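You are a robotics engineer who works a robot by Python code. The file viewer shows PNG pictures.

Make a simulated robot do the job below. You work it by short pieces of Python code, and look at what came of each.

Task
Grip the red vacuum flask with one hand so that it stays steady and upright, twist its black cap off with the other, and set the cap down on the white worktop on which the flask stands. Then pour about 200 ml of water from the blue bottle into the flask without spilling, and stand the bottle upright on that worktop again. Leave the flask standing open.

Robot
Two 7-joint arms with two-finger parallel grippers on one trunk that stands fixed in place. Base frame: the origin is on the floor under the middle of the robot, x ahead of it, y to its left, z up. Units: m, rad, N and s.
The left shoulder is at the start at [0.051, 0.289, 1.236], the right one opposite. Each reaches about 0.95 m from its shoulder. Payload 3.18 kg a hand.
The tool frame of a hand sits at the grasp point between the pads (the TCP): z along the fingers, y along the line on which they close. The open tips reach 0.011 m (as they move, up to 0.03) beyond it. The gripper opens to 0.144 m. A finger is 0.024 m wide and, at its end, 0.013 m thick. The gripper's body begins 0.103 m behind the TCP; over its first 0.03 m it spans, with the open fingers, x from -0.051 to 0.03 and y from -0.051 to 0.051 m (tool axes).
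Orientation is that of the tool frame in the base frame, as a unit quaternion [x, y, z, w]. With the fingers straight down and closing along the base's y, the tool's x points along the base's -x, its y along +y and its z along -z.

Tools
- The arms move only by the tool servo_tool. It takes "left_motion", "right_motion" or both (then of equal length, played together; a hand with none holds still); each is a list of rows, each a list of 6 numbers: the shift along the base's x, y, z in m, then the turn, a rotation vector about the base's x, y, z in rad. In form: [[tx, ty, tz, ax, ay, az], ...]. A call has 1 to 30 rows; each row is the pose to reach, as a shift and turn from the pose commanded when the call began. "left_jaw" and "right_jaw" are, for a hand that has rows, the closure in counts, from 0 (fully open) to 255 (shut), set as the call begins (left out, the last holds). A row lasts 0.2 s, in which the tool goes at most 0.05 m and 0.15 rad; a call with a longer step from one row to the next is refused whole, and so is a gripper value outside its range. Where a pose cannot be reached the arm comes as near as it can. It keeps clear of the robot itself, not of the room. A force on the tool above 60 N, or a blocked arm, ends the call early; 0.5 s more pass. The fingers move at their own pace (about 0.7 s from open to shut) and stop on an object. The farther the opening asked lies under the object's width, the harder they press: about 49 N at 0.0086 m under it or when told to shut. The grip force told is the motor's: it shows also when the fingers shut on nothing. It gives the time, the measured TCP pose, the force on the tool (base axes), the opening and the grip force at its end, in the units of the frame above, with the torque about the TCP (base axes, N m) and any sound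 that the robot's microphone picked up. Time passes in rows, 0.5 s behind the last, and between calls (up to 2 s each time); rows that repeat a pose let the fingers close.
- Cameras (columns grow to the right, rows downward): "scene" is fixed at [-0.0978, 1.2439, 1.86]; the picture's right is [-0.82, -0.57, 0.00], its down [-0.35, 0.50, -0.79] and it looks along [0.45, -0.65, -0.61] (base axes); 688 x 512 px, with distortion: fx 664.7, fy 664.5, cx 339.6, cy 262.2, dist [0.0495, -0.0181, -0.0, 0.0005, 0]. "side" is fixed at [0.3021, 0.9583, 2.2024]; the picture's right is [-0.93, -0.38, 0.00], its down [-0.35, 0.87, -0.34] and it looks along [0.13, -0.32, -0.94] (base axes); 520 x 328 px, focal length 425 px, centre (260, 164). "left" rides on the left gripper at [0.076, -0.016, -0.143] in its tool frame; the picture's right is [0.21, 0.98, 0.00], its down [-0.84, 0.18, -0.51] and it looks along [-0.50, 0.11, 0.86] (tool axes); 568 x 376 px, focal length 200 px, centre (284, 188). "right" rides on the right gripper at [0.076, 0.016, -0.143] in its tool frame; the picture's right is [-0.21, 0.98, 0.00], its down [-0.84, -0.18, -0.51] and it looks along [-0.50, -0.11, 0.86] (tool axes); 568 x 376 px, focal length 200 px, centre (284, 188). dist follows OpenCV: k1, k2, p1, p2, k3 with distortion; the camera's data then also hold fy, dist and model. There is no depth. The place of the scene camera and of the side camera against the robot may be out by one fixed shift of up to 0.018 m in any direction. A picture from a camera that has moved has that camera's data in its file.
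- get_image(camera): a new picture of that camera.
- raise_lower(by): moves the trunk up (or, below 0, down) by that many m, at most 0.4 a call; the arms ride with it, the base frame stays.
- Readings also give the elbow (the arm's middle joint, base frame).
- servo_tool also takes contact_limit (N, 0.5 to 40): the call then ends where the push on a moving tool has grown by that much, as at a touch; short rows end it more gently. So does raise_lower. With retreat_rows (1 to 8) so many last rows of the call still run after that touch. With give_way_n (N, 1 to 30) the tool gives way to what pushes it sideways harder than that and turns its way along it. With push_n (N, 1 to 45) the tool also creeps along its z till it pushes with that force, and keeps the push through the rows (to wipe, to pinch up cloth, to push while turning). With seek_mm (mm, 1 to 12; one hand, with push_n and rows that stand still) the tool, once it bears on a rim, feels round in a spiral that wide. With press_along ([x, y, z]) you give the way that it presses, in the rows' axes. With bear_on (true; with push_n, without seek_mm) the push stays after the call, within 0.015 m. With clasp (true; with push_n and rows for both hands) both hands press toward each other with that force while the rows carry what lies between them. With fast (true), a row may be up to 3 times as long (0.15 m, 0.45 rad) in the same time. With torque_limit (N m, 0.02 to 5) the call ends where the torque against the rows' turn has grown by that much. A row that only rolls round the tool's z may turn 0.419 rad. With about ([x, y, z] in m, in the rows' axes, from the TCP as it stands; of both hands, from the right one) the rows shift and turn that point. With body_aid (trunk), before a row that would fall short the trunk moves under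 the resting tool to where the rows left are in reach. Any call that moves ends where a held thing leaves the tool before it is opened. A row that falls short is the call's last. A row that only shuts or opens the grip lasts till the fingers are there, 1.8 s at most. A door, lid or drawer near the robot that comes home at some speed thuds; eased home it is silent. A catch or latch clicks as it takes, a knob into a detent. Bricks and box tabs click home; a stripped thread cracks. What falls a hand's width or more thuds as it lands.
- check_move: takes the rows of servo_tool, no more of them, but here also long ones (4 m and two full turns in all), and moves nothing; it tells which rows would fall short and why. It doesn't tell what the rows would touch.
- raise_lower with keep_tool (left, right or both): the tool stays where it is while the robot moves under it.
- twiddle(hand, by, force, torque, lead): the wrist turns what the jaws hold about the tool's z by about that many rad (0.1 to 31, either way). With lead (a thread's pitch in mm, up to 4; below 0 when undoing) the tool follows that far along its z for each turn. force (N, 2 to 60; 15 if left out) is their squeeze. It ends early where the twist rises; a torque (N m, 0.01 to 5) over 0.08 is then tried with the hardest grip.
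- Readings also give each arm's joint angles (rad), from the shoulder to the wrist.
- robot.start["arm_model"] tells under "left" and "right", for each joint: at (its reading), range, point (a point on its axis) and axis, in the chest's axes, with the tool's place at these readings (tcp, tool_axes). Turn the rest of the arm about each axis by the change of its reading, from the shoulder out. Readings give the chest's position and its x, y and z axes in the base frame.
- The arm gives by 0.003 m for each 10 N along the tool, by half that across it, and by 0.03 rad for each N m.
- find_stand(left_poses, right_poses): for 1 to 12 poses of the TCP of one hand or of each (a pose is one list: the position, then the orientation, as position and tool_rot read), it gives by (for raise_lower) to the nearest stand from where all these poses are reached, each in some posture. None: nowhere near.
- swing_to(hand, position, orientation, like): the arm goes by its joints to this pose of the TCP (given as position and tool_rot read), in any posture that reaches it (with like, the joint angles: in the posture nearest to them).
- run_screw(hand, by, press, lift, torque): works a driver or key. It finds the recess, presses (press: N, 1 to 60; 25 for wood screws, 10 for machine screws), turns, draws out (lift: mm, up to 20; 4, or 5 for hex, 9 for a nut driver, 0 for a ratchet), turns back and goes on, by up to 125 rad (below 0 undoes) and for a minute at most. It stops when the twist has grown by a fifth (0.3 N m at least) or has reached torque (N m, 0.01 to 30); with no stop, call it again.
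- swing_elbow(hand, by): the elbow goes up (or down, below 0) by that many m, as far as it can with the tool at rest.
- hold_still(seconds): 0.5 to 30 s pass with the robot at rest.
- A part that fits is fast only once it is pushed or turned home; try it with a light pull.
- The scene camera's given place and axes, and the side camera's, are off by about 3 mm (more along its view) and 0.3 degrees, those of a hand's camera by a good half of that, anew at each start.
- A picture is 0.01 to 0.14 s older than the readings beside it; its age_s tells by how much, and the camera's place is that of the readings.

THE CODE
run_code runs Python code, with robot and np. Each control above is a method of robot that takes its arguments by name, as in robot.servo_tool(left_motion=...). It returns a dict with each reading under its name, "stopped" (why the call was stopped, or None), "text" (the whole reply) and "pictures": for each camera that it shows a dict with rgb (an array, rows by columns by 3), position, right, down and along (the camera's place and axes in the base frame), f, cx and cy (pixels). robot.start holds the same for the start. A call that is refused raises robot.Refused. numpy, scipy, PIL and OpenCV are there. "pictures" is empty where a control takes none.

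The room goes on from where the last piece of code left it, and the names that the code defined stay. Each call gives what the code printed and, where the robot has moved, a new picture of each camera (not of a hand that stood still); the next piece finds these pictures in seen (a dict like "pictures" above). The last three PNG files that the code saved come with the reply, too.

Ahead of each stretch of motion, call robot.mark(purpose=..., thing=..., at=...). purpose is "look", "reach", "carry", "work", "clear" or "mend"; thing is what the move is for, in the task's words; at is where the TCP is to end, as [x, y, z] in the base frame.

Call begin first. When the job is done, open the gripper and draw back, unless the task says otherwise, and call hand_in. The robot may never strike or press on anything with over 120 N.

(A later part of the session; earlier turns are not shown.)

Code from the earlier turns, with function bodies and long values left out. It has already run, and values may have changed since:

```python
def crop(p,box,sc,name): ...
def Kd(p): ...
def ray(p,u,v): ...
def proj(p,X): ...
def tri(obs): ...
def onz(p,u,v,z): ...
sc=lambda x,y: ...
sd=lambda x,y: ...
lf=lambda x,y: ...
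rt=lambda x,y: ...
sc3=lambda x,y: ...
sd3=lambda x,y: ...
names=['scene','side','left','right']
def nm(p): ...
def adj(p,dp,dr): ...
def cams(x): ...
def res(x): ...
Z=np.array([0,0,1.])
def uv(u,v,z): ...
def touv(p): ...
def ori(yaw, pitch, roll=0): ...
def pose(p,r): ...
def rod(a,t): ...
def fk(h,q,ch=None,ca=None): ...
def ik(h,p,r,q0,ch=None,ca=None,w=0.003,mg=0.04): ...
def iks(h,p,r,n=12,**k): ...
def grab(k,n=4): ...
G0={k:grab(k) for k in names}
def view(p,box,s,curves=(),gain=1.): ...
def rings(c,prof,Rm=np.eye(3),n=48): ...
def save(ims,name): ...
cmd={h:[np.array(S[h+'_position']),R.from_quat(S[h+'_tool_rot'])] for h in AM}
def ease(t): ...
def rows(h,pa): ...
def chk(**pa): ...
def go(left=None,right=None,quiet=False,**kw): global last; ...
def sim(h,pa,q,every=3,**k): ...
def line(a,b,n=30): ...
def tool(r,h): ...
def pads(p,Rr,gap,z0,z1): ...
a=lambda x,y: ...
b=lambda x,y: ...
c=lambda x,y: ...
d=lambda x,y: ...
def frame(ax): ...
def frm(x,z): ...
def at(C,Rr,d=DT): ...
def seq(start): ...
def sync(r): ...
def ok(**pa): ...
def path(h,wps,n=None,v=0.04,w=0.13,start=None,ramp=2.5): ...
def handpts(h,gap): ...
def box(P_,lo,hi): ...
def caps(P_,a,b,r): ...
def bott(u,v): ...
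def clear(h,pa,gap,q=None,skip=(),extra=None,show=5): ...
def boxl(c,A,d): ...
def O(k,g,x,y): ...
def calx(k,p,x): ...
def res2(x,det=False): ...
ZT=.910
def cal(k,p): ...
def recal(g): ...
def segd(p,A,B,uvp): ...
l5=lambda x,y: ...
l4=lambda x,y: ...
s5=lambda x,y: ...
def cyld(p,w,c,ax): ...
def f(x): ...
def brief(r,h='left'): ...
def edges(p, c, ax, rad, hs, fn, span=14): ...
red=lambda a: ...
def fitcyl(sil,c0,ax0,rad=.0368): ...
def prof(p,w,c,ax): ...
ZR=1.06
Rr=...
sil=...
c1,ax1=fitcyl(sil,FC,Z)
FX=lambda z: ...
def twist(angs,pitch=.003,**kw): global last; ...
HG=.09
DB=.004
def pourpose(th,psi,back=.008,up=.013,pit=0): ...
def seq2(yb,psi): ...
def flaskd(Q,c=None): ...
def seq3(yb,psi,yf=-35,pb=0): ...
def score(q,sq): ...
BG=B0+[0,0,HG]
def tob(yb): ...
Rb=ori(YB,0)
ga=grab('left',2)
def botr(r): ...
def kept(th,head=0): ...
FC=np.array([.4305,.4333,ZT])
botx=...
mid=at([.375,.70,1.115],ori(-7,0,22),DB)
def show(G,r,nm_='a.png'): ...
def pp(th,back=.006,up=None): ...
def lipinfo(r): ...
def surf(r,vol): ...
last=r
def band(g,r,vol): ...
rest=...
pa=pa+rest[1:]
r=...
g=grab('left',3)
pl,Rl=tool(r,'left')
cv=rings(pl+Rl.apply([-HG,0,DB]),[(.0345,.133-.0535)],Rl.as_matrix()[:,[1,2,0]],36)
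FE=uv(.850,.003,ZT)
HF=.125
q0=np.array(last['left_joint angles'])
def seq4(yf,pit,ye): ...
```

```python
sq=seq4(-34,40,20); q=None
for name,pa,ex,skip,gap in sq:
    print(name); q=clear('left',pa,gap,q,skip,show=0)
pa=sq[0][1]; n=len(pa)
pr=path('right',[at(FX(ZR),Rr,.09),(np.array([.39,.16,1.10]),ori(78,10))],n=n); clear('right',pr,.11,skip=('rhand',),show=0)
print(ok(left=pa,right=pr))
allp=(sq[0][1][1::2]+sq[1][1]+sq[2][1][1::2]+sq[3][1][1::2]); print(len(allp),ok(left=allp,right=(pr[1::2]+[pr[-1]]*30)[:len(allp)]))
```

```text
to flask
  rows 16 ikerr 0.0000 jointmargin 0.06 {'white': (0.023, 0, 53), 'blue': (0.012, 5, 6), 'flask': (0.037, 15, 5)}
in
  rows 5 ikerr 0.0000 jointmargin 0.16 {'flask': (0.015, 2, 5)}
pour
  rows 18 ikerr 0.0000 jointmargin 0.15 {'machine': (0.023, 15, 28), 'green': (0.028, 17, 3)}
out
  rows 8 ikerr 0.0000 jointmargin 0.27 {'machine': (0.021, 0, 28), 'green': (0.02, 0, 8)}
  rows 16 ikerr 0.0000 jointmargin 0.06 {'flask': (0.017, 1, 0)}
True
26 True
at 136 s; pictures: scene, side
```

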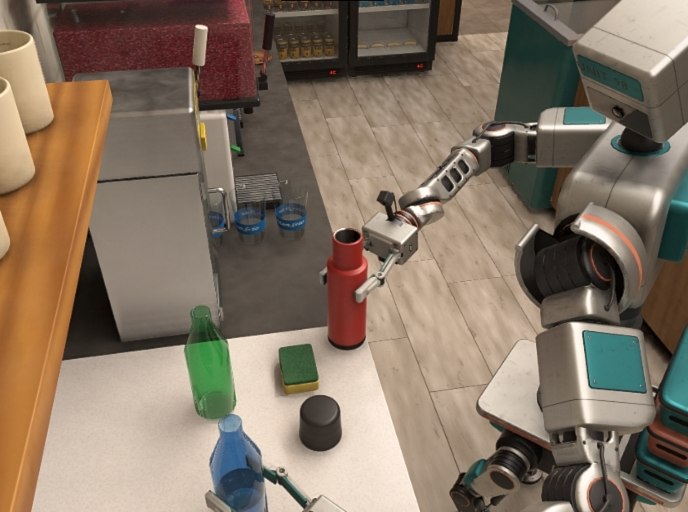

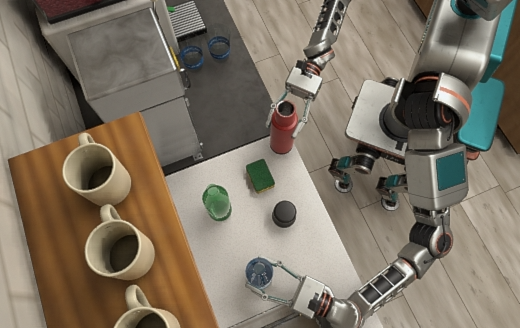

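```python
R1,R2=ori(-34,40),ori(20,40)
pa=path('left',[at(BG+[0,0,.01],Rb,.10),(np.array([.238,.69,1.06]),ori(-23,24)),at(FX(ZT+HF),R1,.10)],n=16); clear('left',pa,.105,skip=('rhand',),show=0)
robot.mark(purpose='clear',thing='blue bottle',at=list(map(float,at(BG+[0,0,.01],Rb,.10)[0])))
r=go(left=[tuple(cmd['left'])],right=[tuple(cmd['right'])],left_jaw=68,right_jaw=60,quiet=True); brief(r); brief(r,'right')
robot.mark(purpose='reach',thing='red vacuum flask',at=list(map(float,at(FX(ZT+HF),R1,DB)[0])))
if ok(left=pa,right=pr):
    r=go(left=pa,right=pr)
G24={k:grab(k,2) for k in names}
sil=edges(G24['right'],FC,Z,.037,np.arange(.03,.18,.02),red,5)+edges(G24['scene'],FC,Z,.037,np.arange(.12,.18,.02),red,4)+edges(G24['left'],FC,Z,.037,np.arange(.08,.18,.02),red,6)
c1,ax1=fitcyl(sil,FC,Z); print(c1,ax1,c1+HF*ax1)
cv=rings(FC,[(.036,0),(.0372,.19),(.0215,.254)])
save([view(G24['left'],(170,0,400,290),3,cv,1.3),view(G24['right'],(190,20,380,230),4,cv,1.2)],'a.png')
```

```text
rows 16 ikerr 0.0000 jointmargin 0.05 {'white': (0.023, 0, 53), 'blue': (0.016, 0, 0), 'flask': (0.037, 15, 5)}
None t 136.6 left [0.8371 0.3664 1.    ] F [0.8, 0.1, 0.0] T [-0.02, 0.02, -0.04] gap 0.1055 0.0 q [2.489, 2.34, -1.908, 1.292, -1.016, 1.23, -1.775] ['left_mean force: [0.01, 0.28, -0.96]', 'right_mean force: [-0.42, -0.12, 0.23]']
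None t 136.6 right [ 0.6091 -0.0006  1.0606] F [-0.1, 1.1, 0.7] T [-0.02, 0.01, 0.01] gap 0.1101 0.0 q [1.494, -0.288, -1.567, 1.344, -2.501, 0.227, 0.66] ['left_mean force: [0.01, 0.28, -0.96]', 'right_mean force: [-0.42, -0.12, 0.23]']
Traceback (most recent call last):
  File "code62", line 8, in <module>
    r=go(left=pa,right=pr)
  File "code7", line 20, in go
    r=robot.servo_tool(**{h+'_motion':rows(h,p) for h,p in pa.items()},**kw); last=r
Refused: row 7 steps farther than a row can; nothing moved
at 137 s; pictures: scene, right, left, side
```

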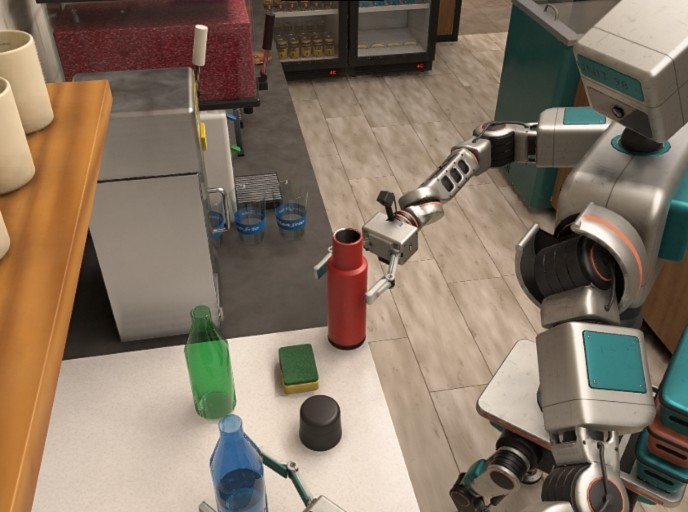

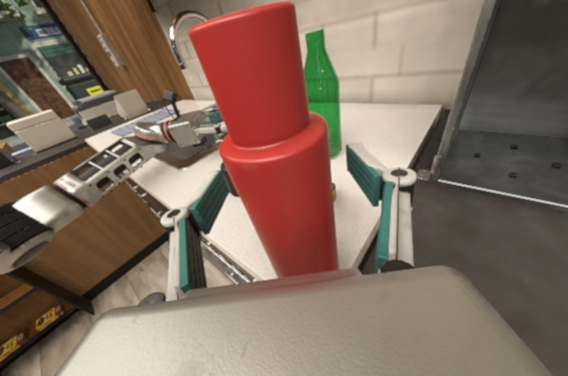

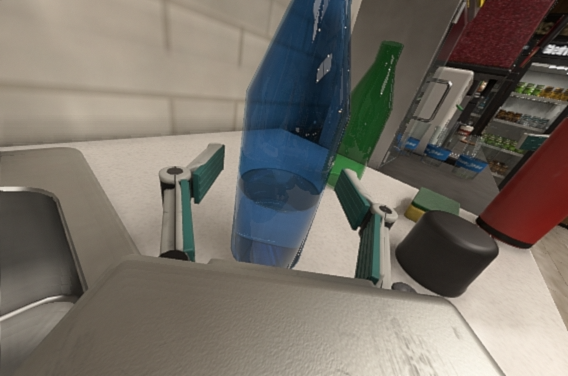

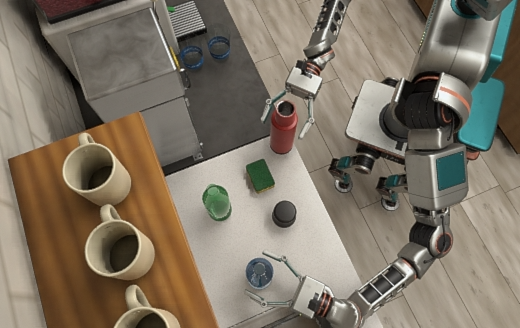

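```python
pa=path('left',[at(BG+[0,0,.01],Rb,.10),(np.array([.238,.69,1.06]),ori(-23,24)),at(FX(ZT+HF),R1,.10)],n=20); clear('left',pa,.105,skip=('rhand',),show=0)
pr=path('right',[at(FX(ZR),Rr,.09),(np.array([.39,.16,1.10]),ori(78,10))],n=20)
if ok(left=pa,right=pr):
    r=go(left=pa,right=pr)
G24={k:grab(k,2) for k in names}
sil=edges(G24['right'],FC,Z,.037,np.arange(.03,.18,.02),red,5)+edges(G24['scene'],FC,Z,.037,np.arange(.12,.18,.02),red,4)+edges(G24['left'],FC,Z,.037,np.arange(.08,.18,.02),red,6)
c1,ax1=fitcyl(sil,FC,Z); print(c1,ax1,c1+HF*ax1)
cv=rings(FC,[(.036,0),(.0372,.19),(.0215,.254)])
save([view(G24['left'],(170,0,400,290),3,cv,1.3),view(G24['right'],(190,20,380,230),4,cv,1.2)],'a.png')
```

```text
rows 20 ikerr 0.0000 jointmargin 0.05 {'white': (0.023, 0, 53), 'blue': (0.016, 0, 0), 'flask': (0.037, 19, 5)}
left err [0.0002 0.0011 0.0003] [-0.007  -0.002   0.0015]
right err [0.0007 0.0011 0.0008] [0.0091 0.0059 0.0007]
t: 141.1
left_position: [0.3672, 0.4772, 1.0996]
left_tool_rot: [0.866, -0.263, 0.406, 0.126]
left_wrist_force: [-0.3, 0.2, 0.5]
left_wrist_torque: [-0.01, 0.0, 0.0]
left_finger_gap: 0.1055
left_grip_force: 0.1
left_joint angles: [1.714, 2.173, -1.237, 2.3, -1.307, 1.26, -0.824]
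left_elbow: [-0.1111, 0.6049, 1.1544]
right_position: [0.3907, 0.1611, 1.1008]
right_tool_rot: [0.595, 0.479, 0.5, -0.409]
right_wrist_force: [-1.1, -0.5, -0.3]
right_wrist_torque: [-0.02, 0.01, -0.02]
right_finger_gap: 0.1101
right_grip_force: 0.1
right_joint angles: [1.356, 0.394, -1.332, 2.309, -2.779, 0.77, 0.653]
right_elbow: [0.4066, -0.4001, 1.0538]
left joints allow a turn about the tool's z of: [2.094, -4.538]
right joints allow a turn about the tool's z of: [2.618, -3.84]
trunk travel left (down, up): [-0.235, 0.134]
chest position: [0.0486, -0.0002, 1.1538]
chest axes: [[0.9958, -0.0001, -0.092], [0.0001, 1.0, 0.0], [0.092, 0.0, 0.9958]]
fit res [0.4  0.73] rad 0.037184451917286074
[0.4323 0.4341 0.91  ] [ 0.0048 -0.0055  1.    ] [0.4329 0.4334 1.035 ]
at 141 s; pictures: scene, right, left, side, a.png
```

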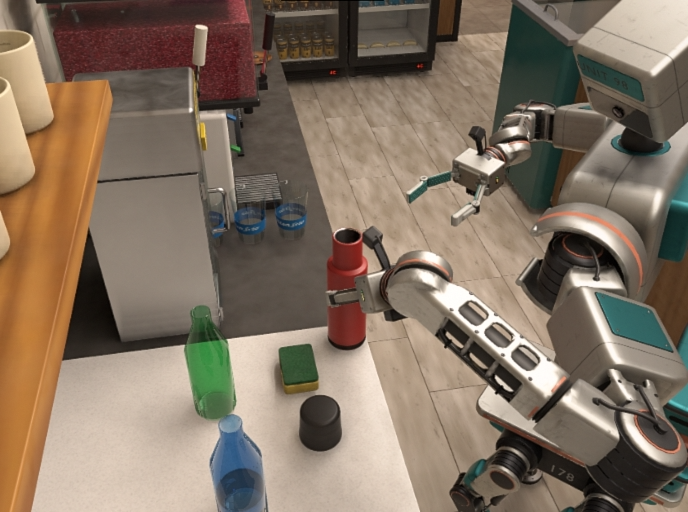

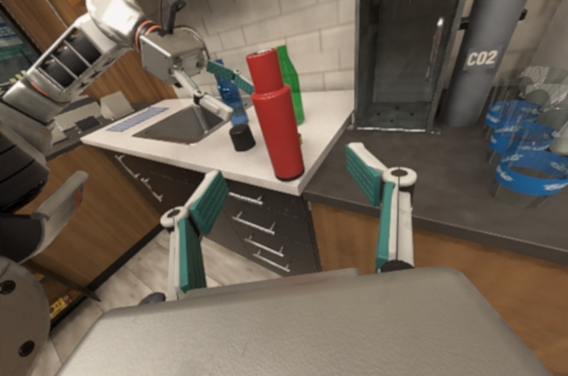

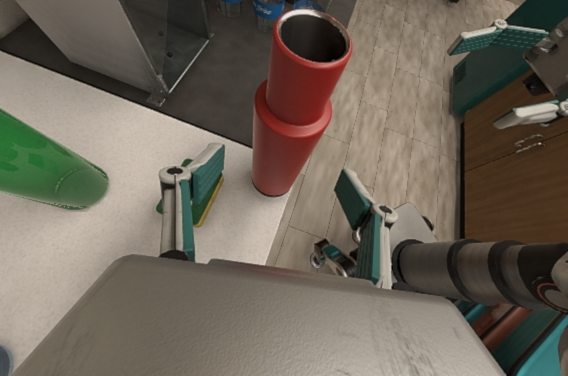

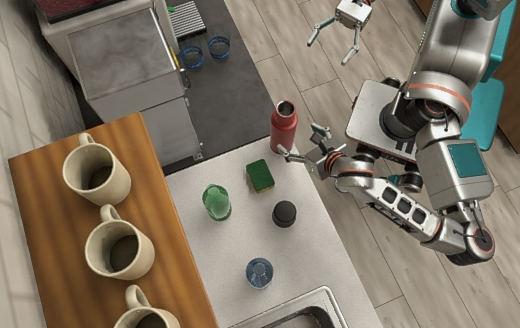

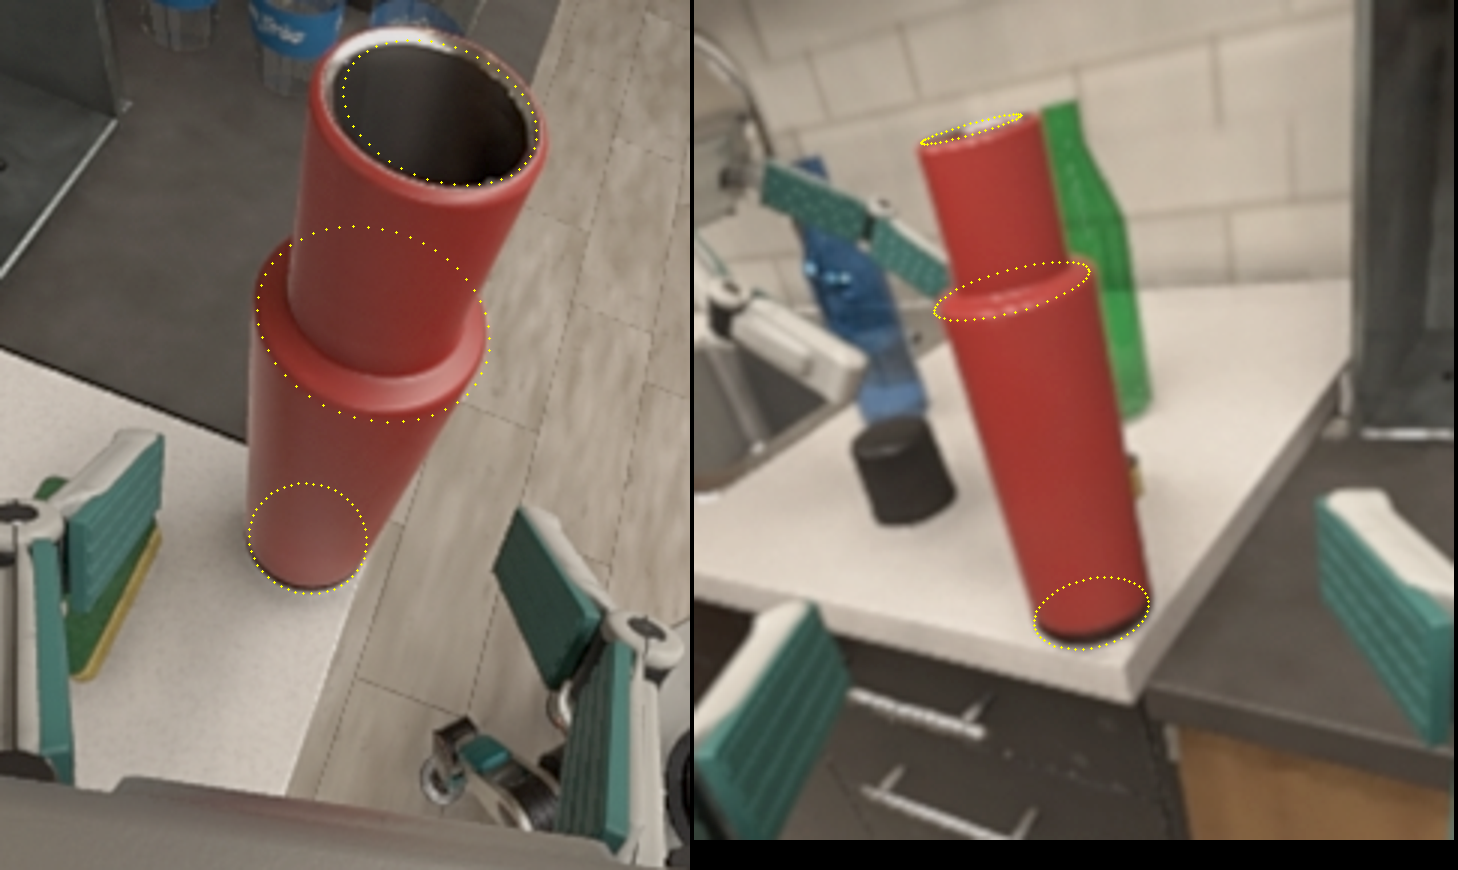

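```python
FC=np.array([.4326,.4333,ZT]); g1=FX(ZT+HF)
pa=path('left',[at(g1,R1,.002)],n=6)
r=go(left=pa,quiet=True); brief(r)
if not r['stopped']:
    r=go(left=[tuple(cmd['left'])],left_jaw=255,quiet=True); brief(r); zg=r['left_position'][2]; Rg=tool(r,'left')[1]
    ga2=grab('left',1)
    robot.mark(purpose='carry',thing='red vacuum flask',at=list(map(float,at(FE+[0,0,HF],R2,.002)[0])))
    r=go(left=path('left',[(cmd['left'][0]+[0,0,.015],R1)],n=4),quiet=True); brief(r)
    gb2=grab('left',1); gr=grab('right',1)
    save([view(ga2,(180,0,420,290),2),view(gb2,(180,0,420,290),2),view(gr,(190,20,380,230),3)],'a.png')
```

```text
None t 142.7 left [0.6138 0.0023 1.0372] F [-0.4, -0.8, -0.5] T [0.03, -0.03, -0.03] gap 0.1055 0.1 q [1.653, 1.99, -1.417, 2.349, -1.478, 0.958, -0.564] []
None t 143.9 left [0.6126 0.0024 1.0376] F [-0.3, -2.3, -0.6] T [0.0, 0.01, -0.01] gap 0.0722 49.0 q [1.649, 1.99, -1.412, 2.353, -1.485, 0.963, -0.56] ['left_mean force: [0.19, -0.92, 0.19]', 'right_mean force: [0.07, 0.06, -0.07]']
None t 145.1 left [0.6144 0.0023 1.0511] F [0.3, 0.5, -5.2] T [-0.04, 0.01, 0.03] gap 0.0722 48.6 q [1.653, 1.983, -1.365, 2.342, -1.475, 1.009, -0.56] []
at 145 s; pictures: scene, left, side, a.png
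```

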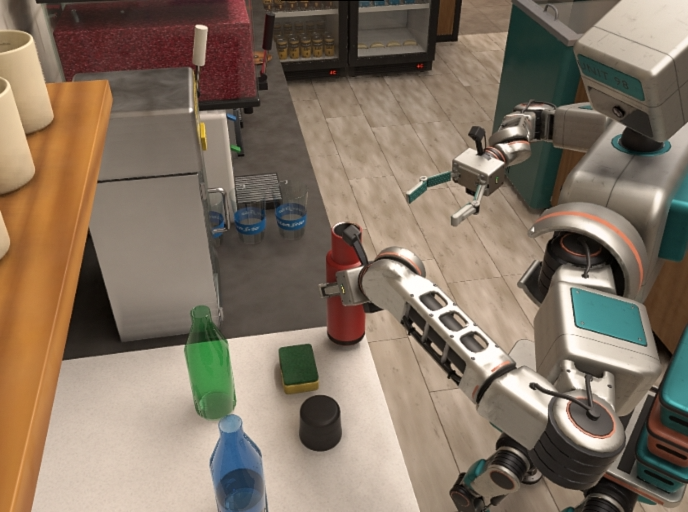

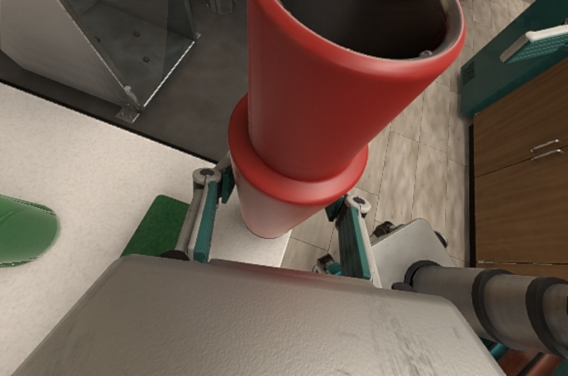

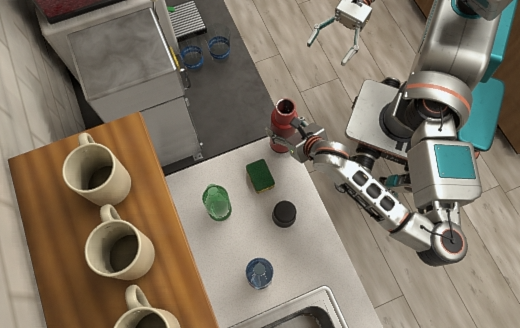

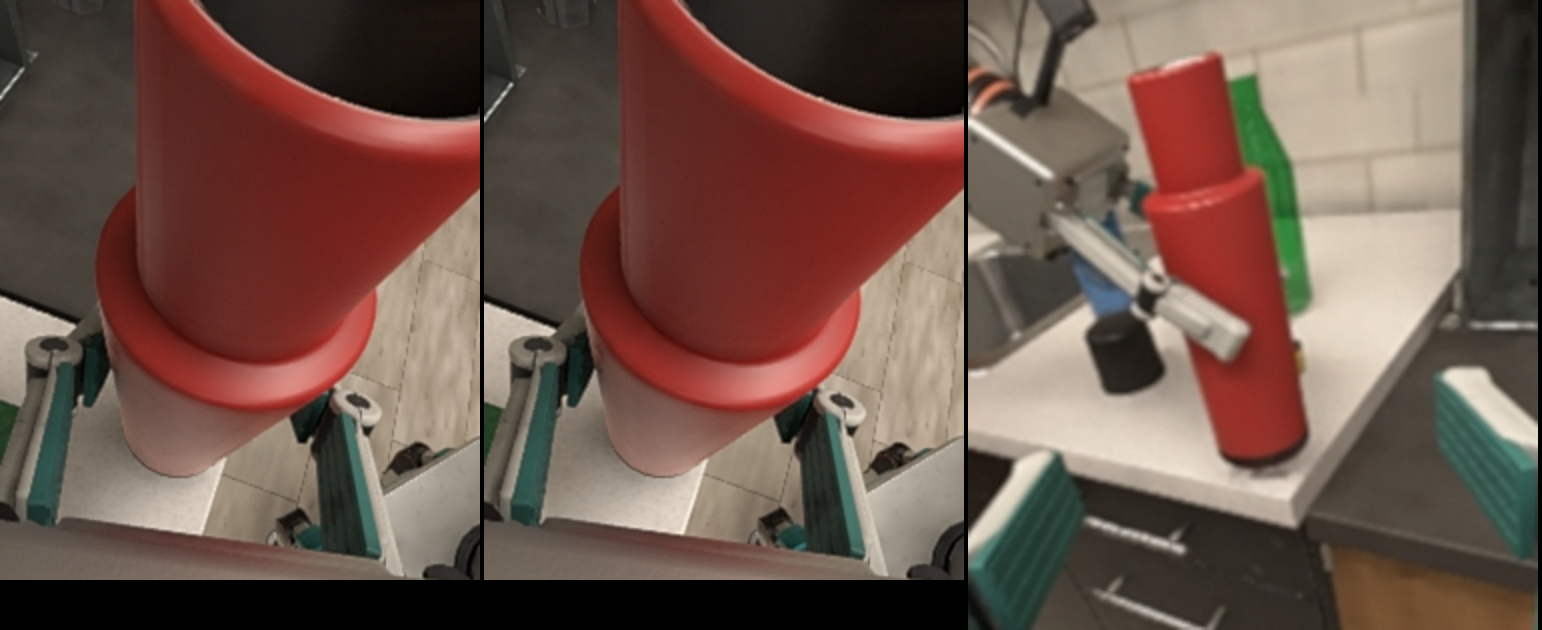

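```python
FE=uv(.858,.004,ZT); g2=FE+[0,0,HF]
flx=R1.inv().apply(np.vstack(rings([0,0,-HF],[(.0375,0),(.0375,.1),(.0375,.19),(.0275,.254)],n=16)))+[0,0,.002]
pa=path('left',[at(g1+uv(.02,0,.048),ori(-33,40),.002),at(uv(.76,-.002,ZT+HF+.05),ori(1,40),.002),at(g2+uv(-.006,0,.02),R2,.002),at(g2+[0,0,.005],R2,.002)],n=17)+[at(g2+[0,0,z],R2,.002) for z in(.002,0)]
q=clear('left',pa,.074,skip=('rhand','flask'),extra=flx,show=6)
po=path('left',[at(g2,R2,.10),at(g2+uv(-.07,.03,.06),ori(10,45),.13)],start=pa[-1],n=10); clear('left',po,.092,q,skip=('rhand','flask'),show=0)
if ok(left=pa+po):
    r=go(left=pa,quiet=True); brief(r); print(zg)
G25={k:grab(k,2) for k in names}
cv=rings(FE,[(.036,0),(.0372,.19),(.0215,.254)])
save([view(G25['left'],(180,0,420,290),2),view(G25['scene'],(160,200,290,380),4,cv,1.2),view(G25['right'],(270,20,370,160),5,cv,1.2)],'a.png')
```

```text
0 [ 1.65  1.97 -1.35  2.34 -1.48  1.02 -0.56] [-0.05  0.64  1.16]
   6 [ 1.62  1.86 -1.23  2.25 -1.82  1.09 -0.1 ] [-0.01  0.65  1.17]
   12 [ 1.55  1.64 -1.22  2.07 -2.35  1.28  0.37] [0.07 0.65 1.16]
   18 [ 1.49  1.55 -1.28  1.98 -2.53  1.27  0.55] [0.1  0.65 1.16]
  rows 19 ikerr 0.0000 jointmargin 0.18 {'white': (0.0, 18, 48), 'dark': (0.014, 18, 60), 'machine': (0.023, 14, 28), 'green': (0.023, 16, 3), 'sponge': (0.019, 9, 53)}
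  rows 10 ikerr 0.0000 jointmargin 0.31 {'machine': (0.018, 0, 28), 'green': (0.015, 0, 3)}
None t 149.3 left [0.8584 0.0057 1.0376] F [1.1, -0.4, -3.1] T [0.03, 0.06, 0.01] gap 0.0722 48.4 q [1.421, 1.56, -1.201, 1.976, -2.525, 1.269, 0.548] []
1.0376
at 149 s; pictures: scene, left, side, a.png
```

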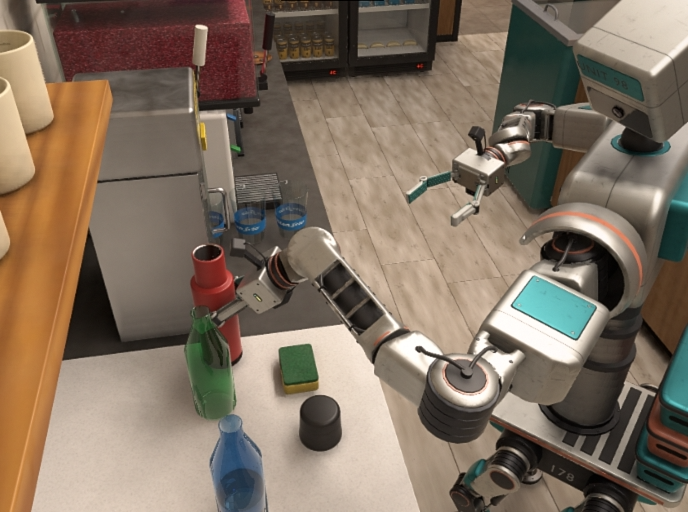

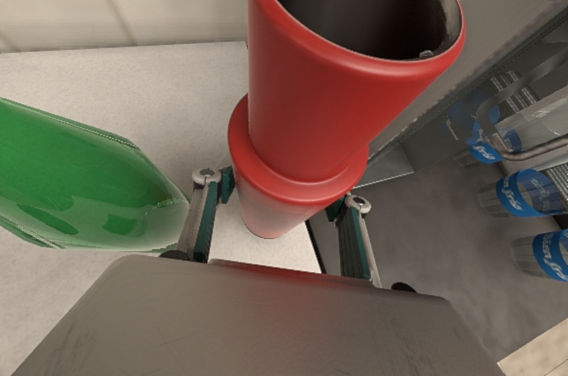

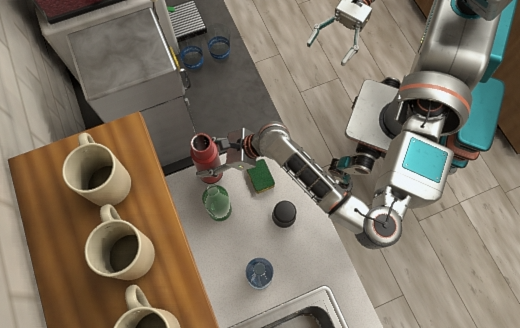

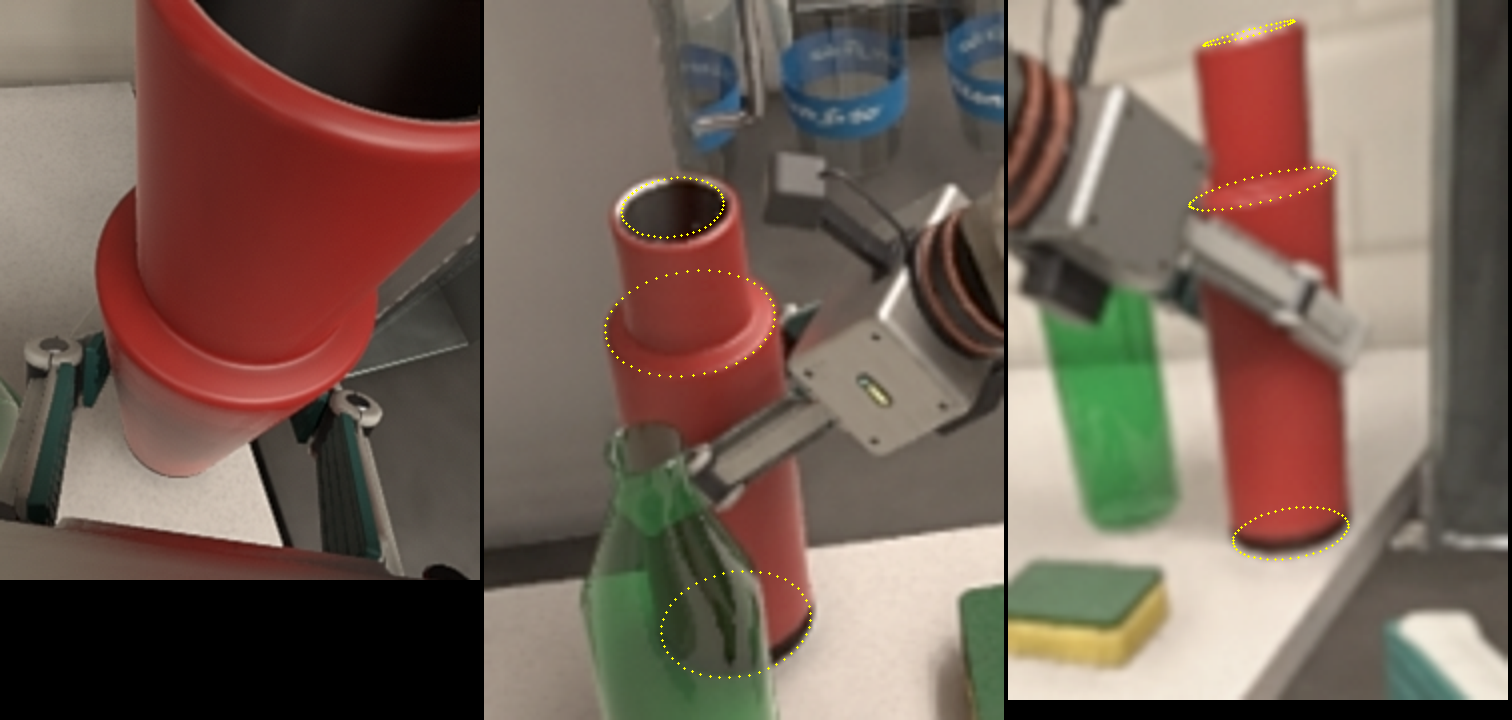

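```python
robot.mark(purpose='clear',thing='red vacuum flask',at=list(map(float,po[-1][0])))
r=go(left=[tuple(cmd['left'])],left_jaw=93,quiet=True); brief(r)
if ok(left=po):
    r=go(left=po,quiet=True); brief(r); brief(r,'right')
GE={k:grab(k,3) for k in names}
save([view(G0['scene'],(130,130,440,512),2),view(GE['scene'],(130,130,440,512),2)],'a.png')
save([view(G0['side'],(140,20,360,310),3),view(GE['side'],(140,20,360,310),3)],'b.png')
```

```text
None t 150.2 left [0.8582 0.0059 1.0361] F [0.4, 0.3, -0.5] T [0.02, 0.02, 0.02] gap 0.0915 0.1 q [1.419, 1.56, -1.203, 1.979, -2.529, 1.267, 0.552] ['left_mean force: [0.22, 0.13, -0.63]', 'right_mean force: [-0.13, 0.06, 0.28]']
None t 152.7 left [0.7131 0.0876 1.1871] F [1.0, -0.7, 0.4] T [0.01, 0.02, -0.02] gap 0.0915 0.1 q [1.677, 1.789, -0.876, 2.178, -2.152, 1.794, 0.014] []
None t 152.7 right [ 0.3904 -0.1621  1.1006] F [0.0, 0.4, -0.4] T [-0.03, 0.02, 0.03] gap 0.1101 0.0 q [1.354, 0.394, -1.332, 2.307, -2.779, 0.768, 0.653] []
at 153 s; pictures: scene, left, side, a.png, b.png
```

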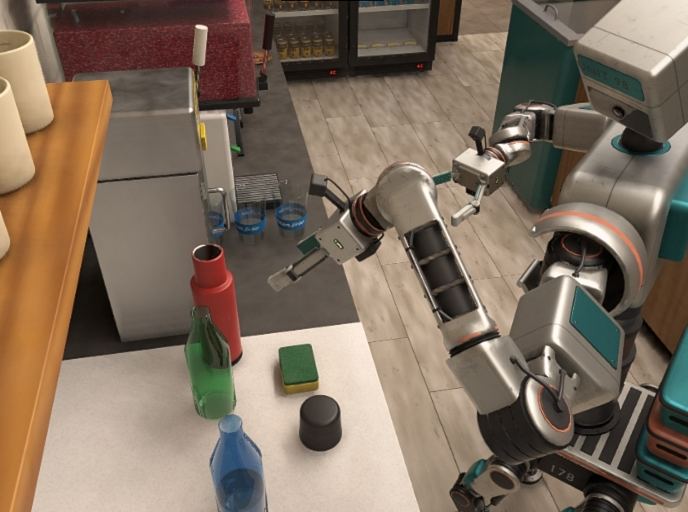

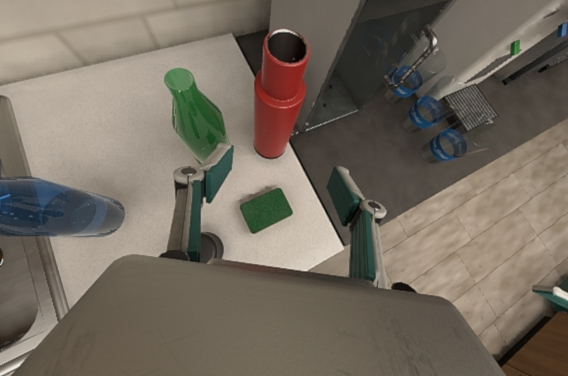

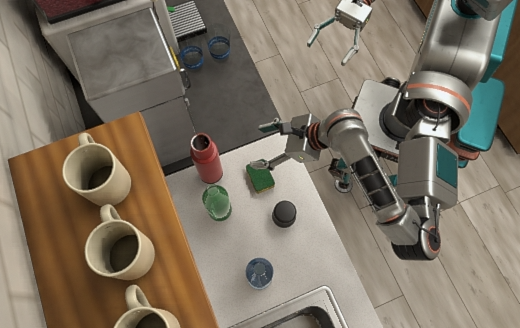

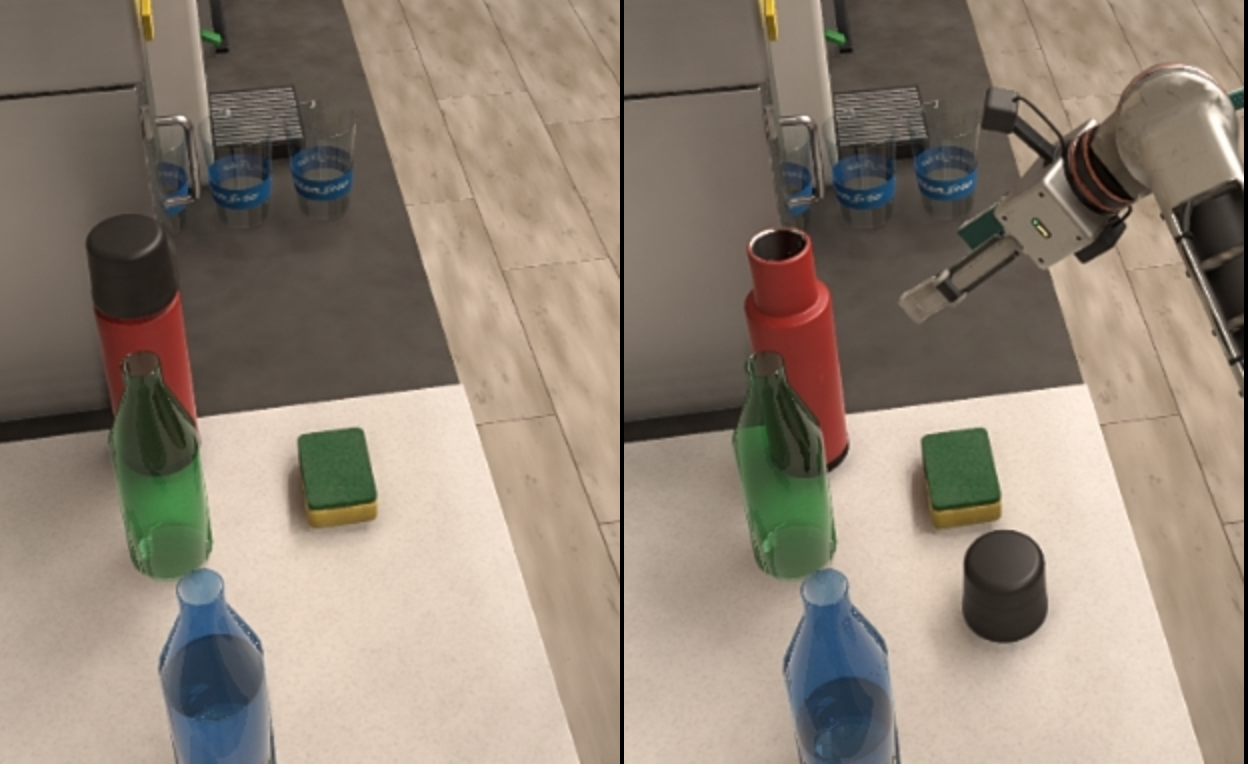

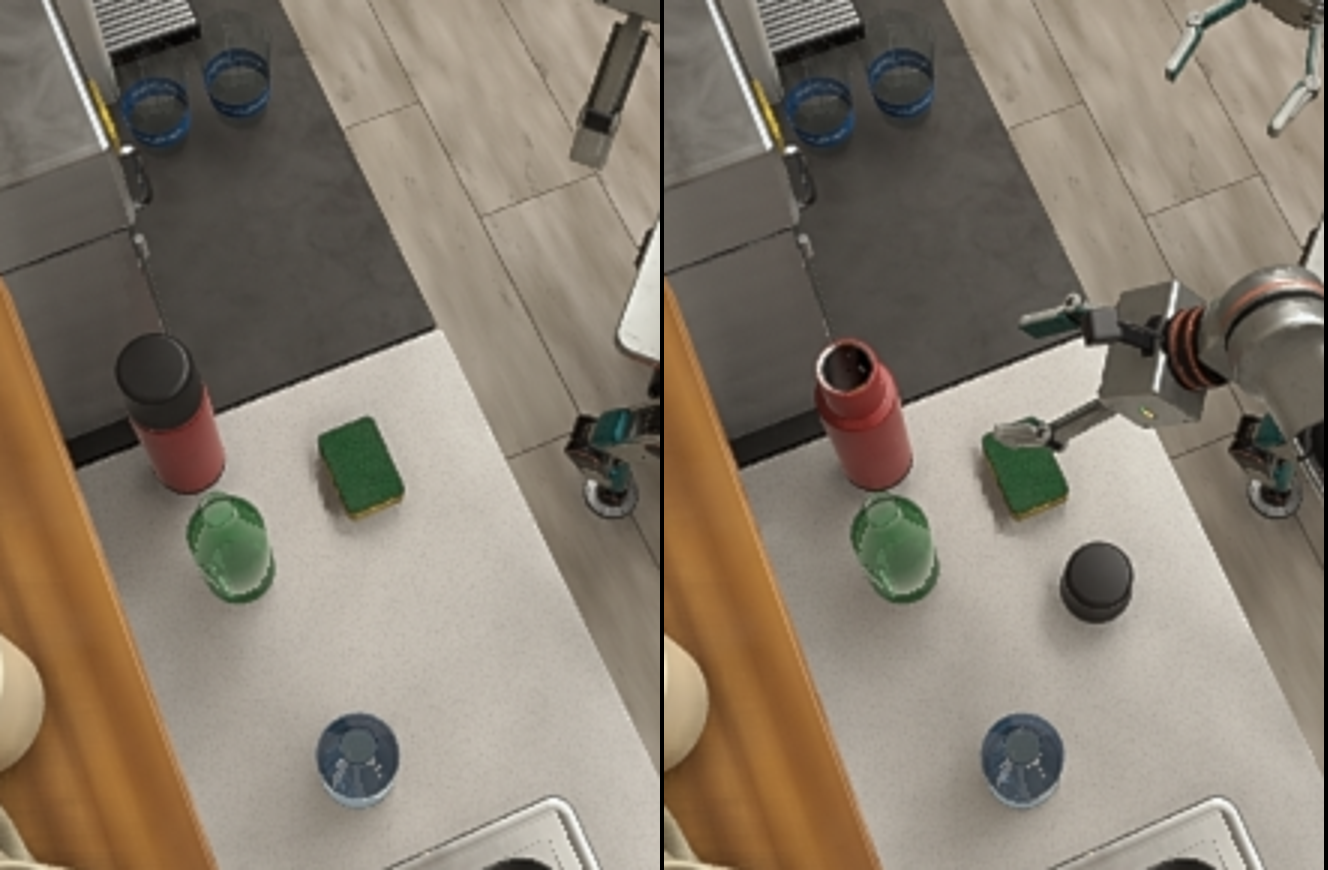

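Request:
hand_in()

```text
Handed in.
```

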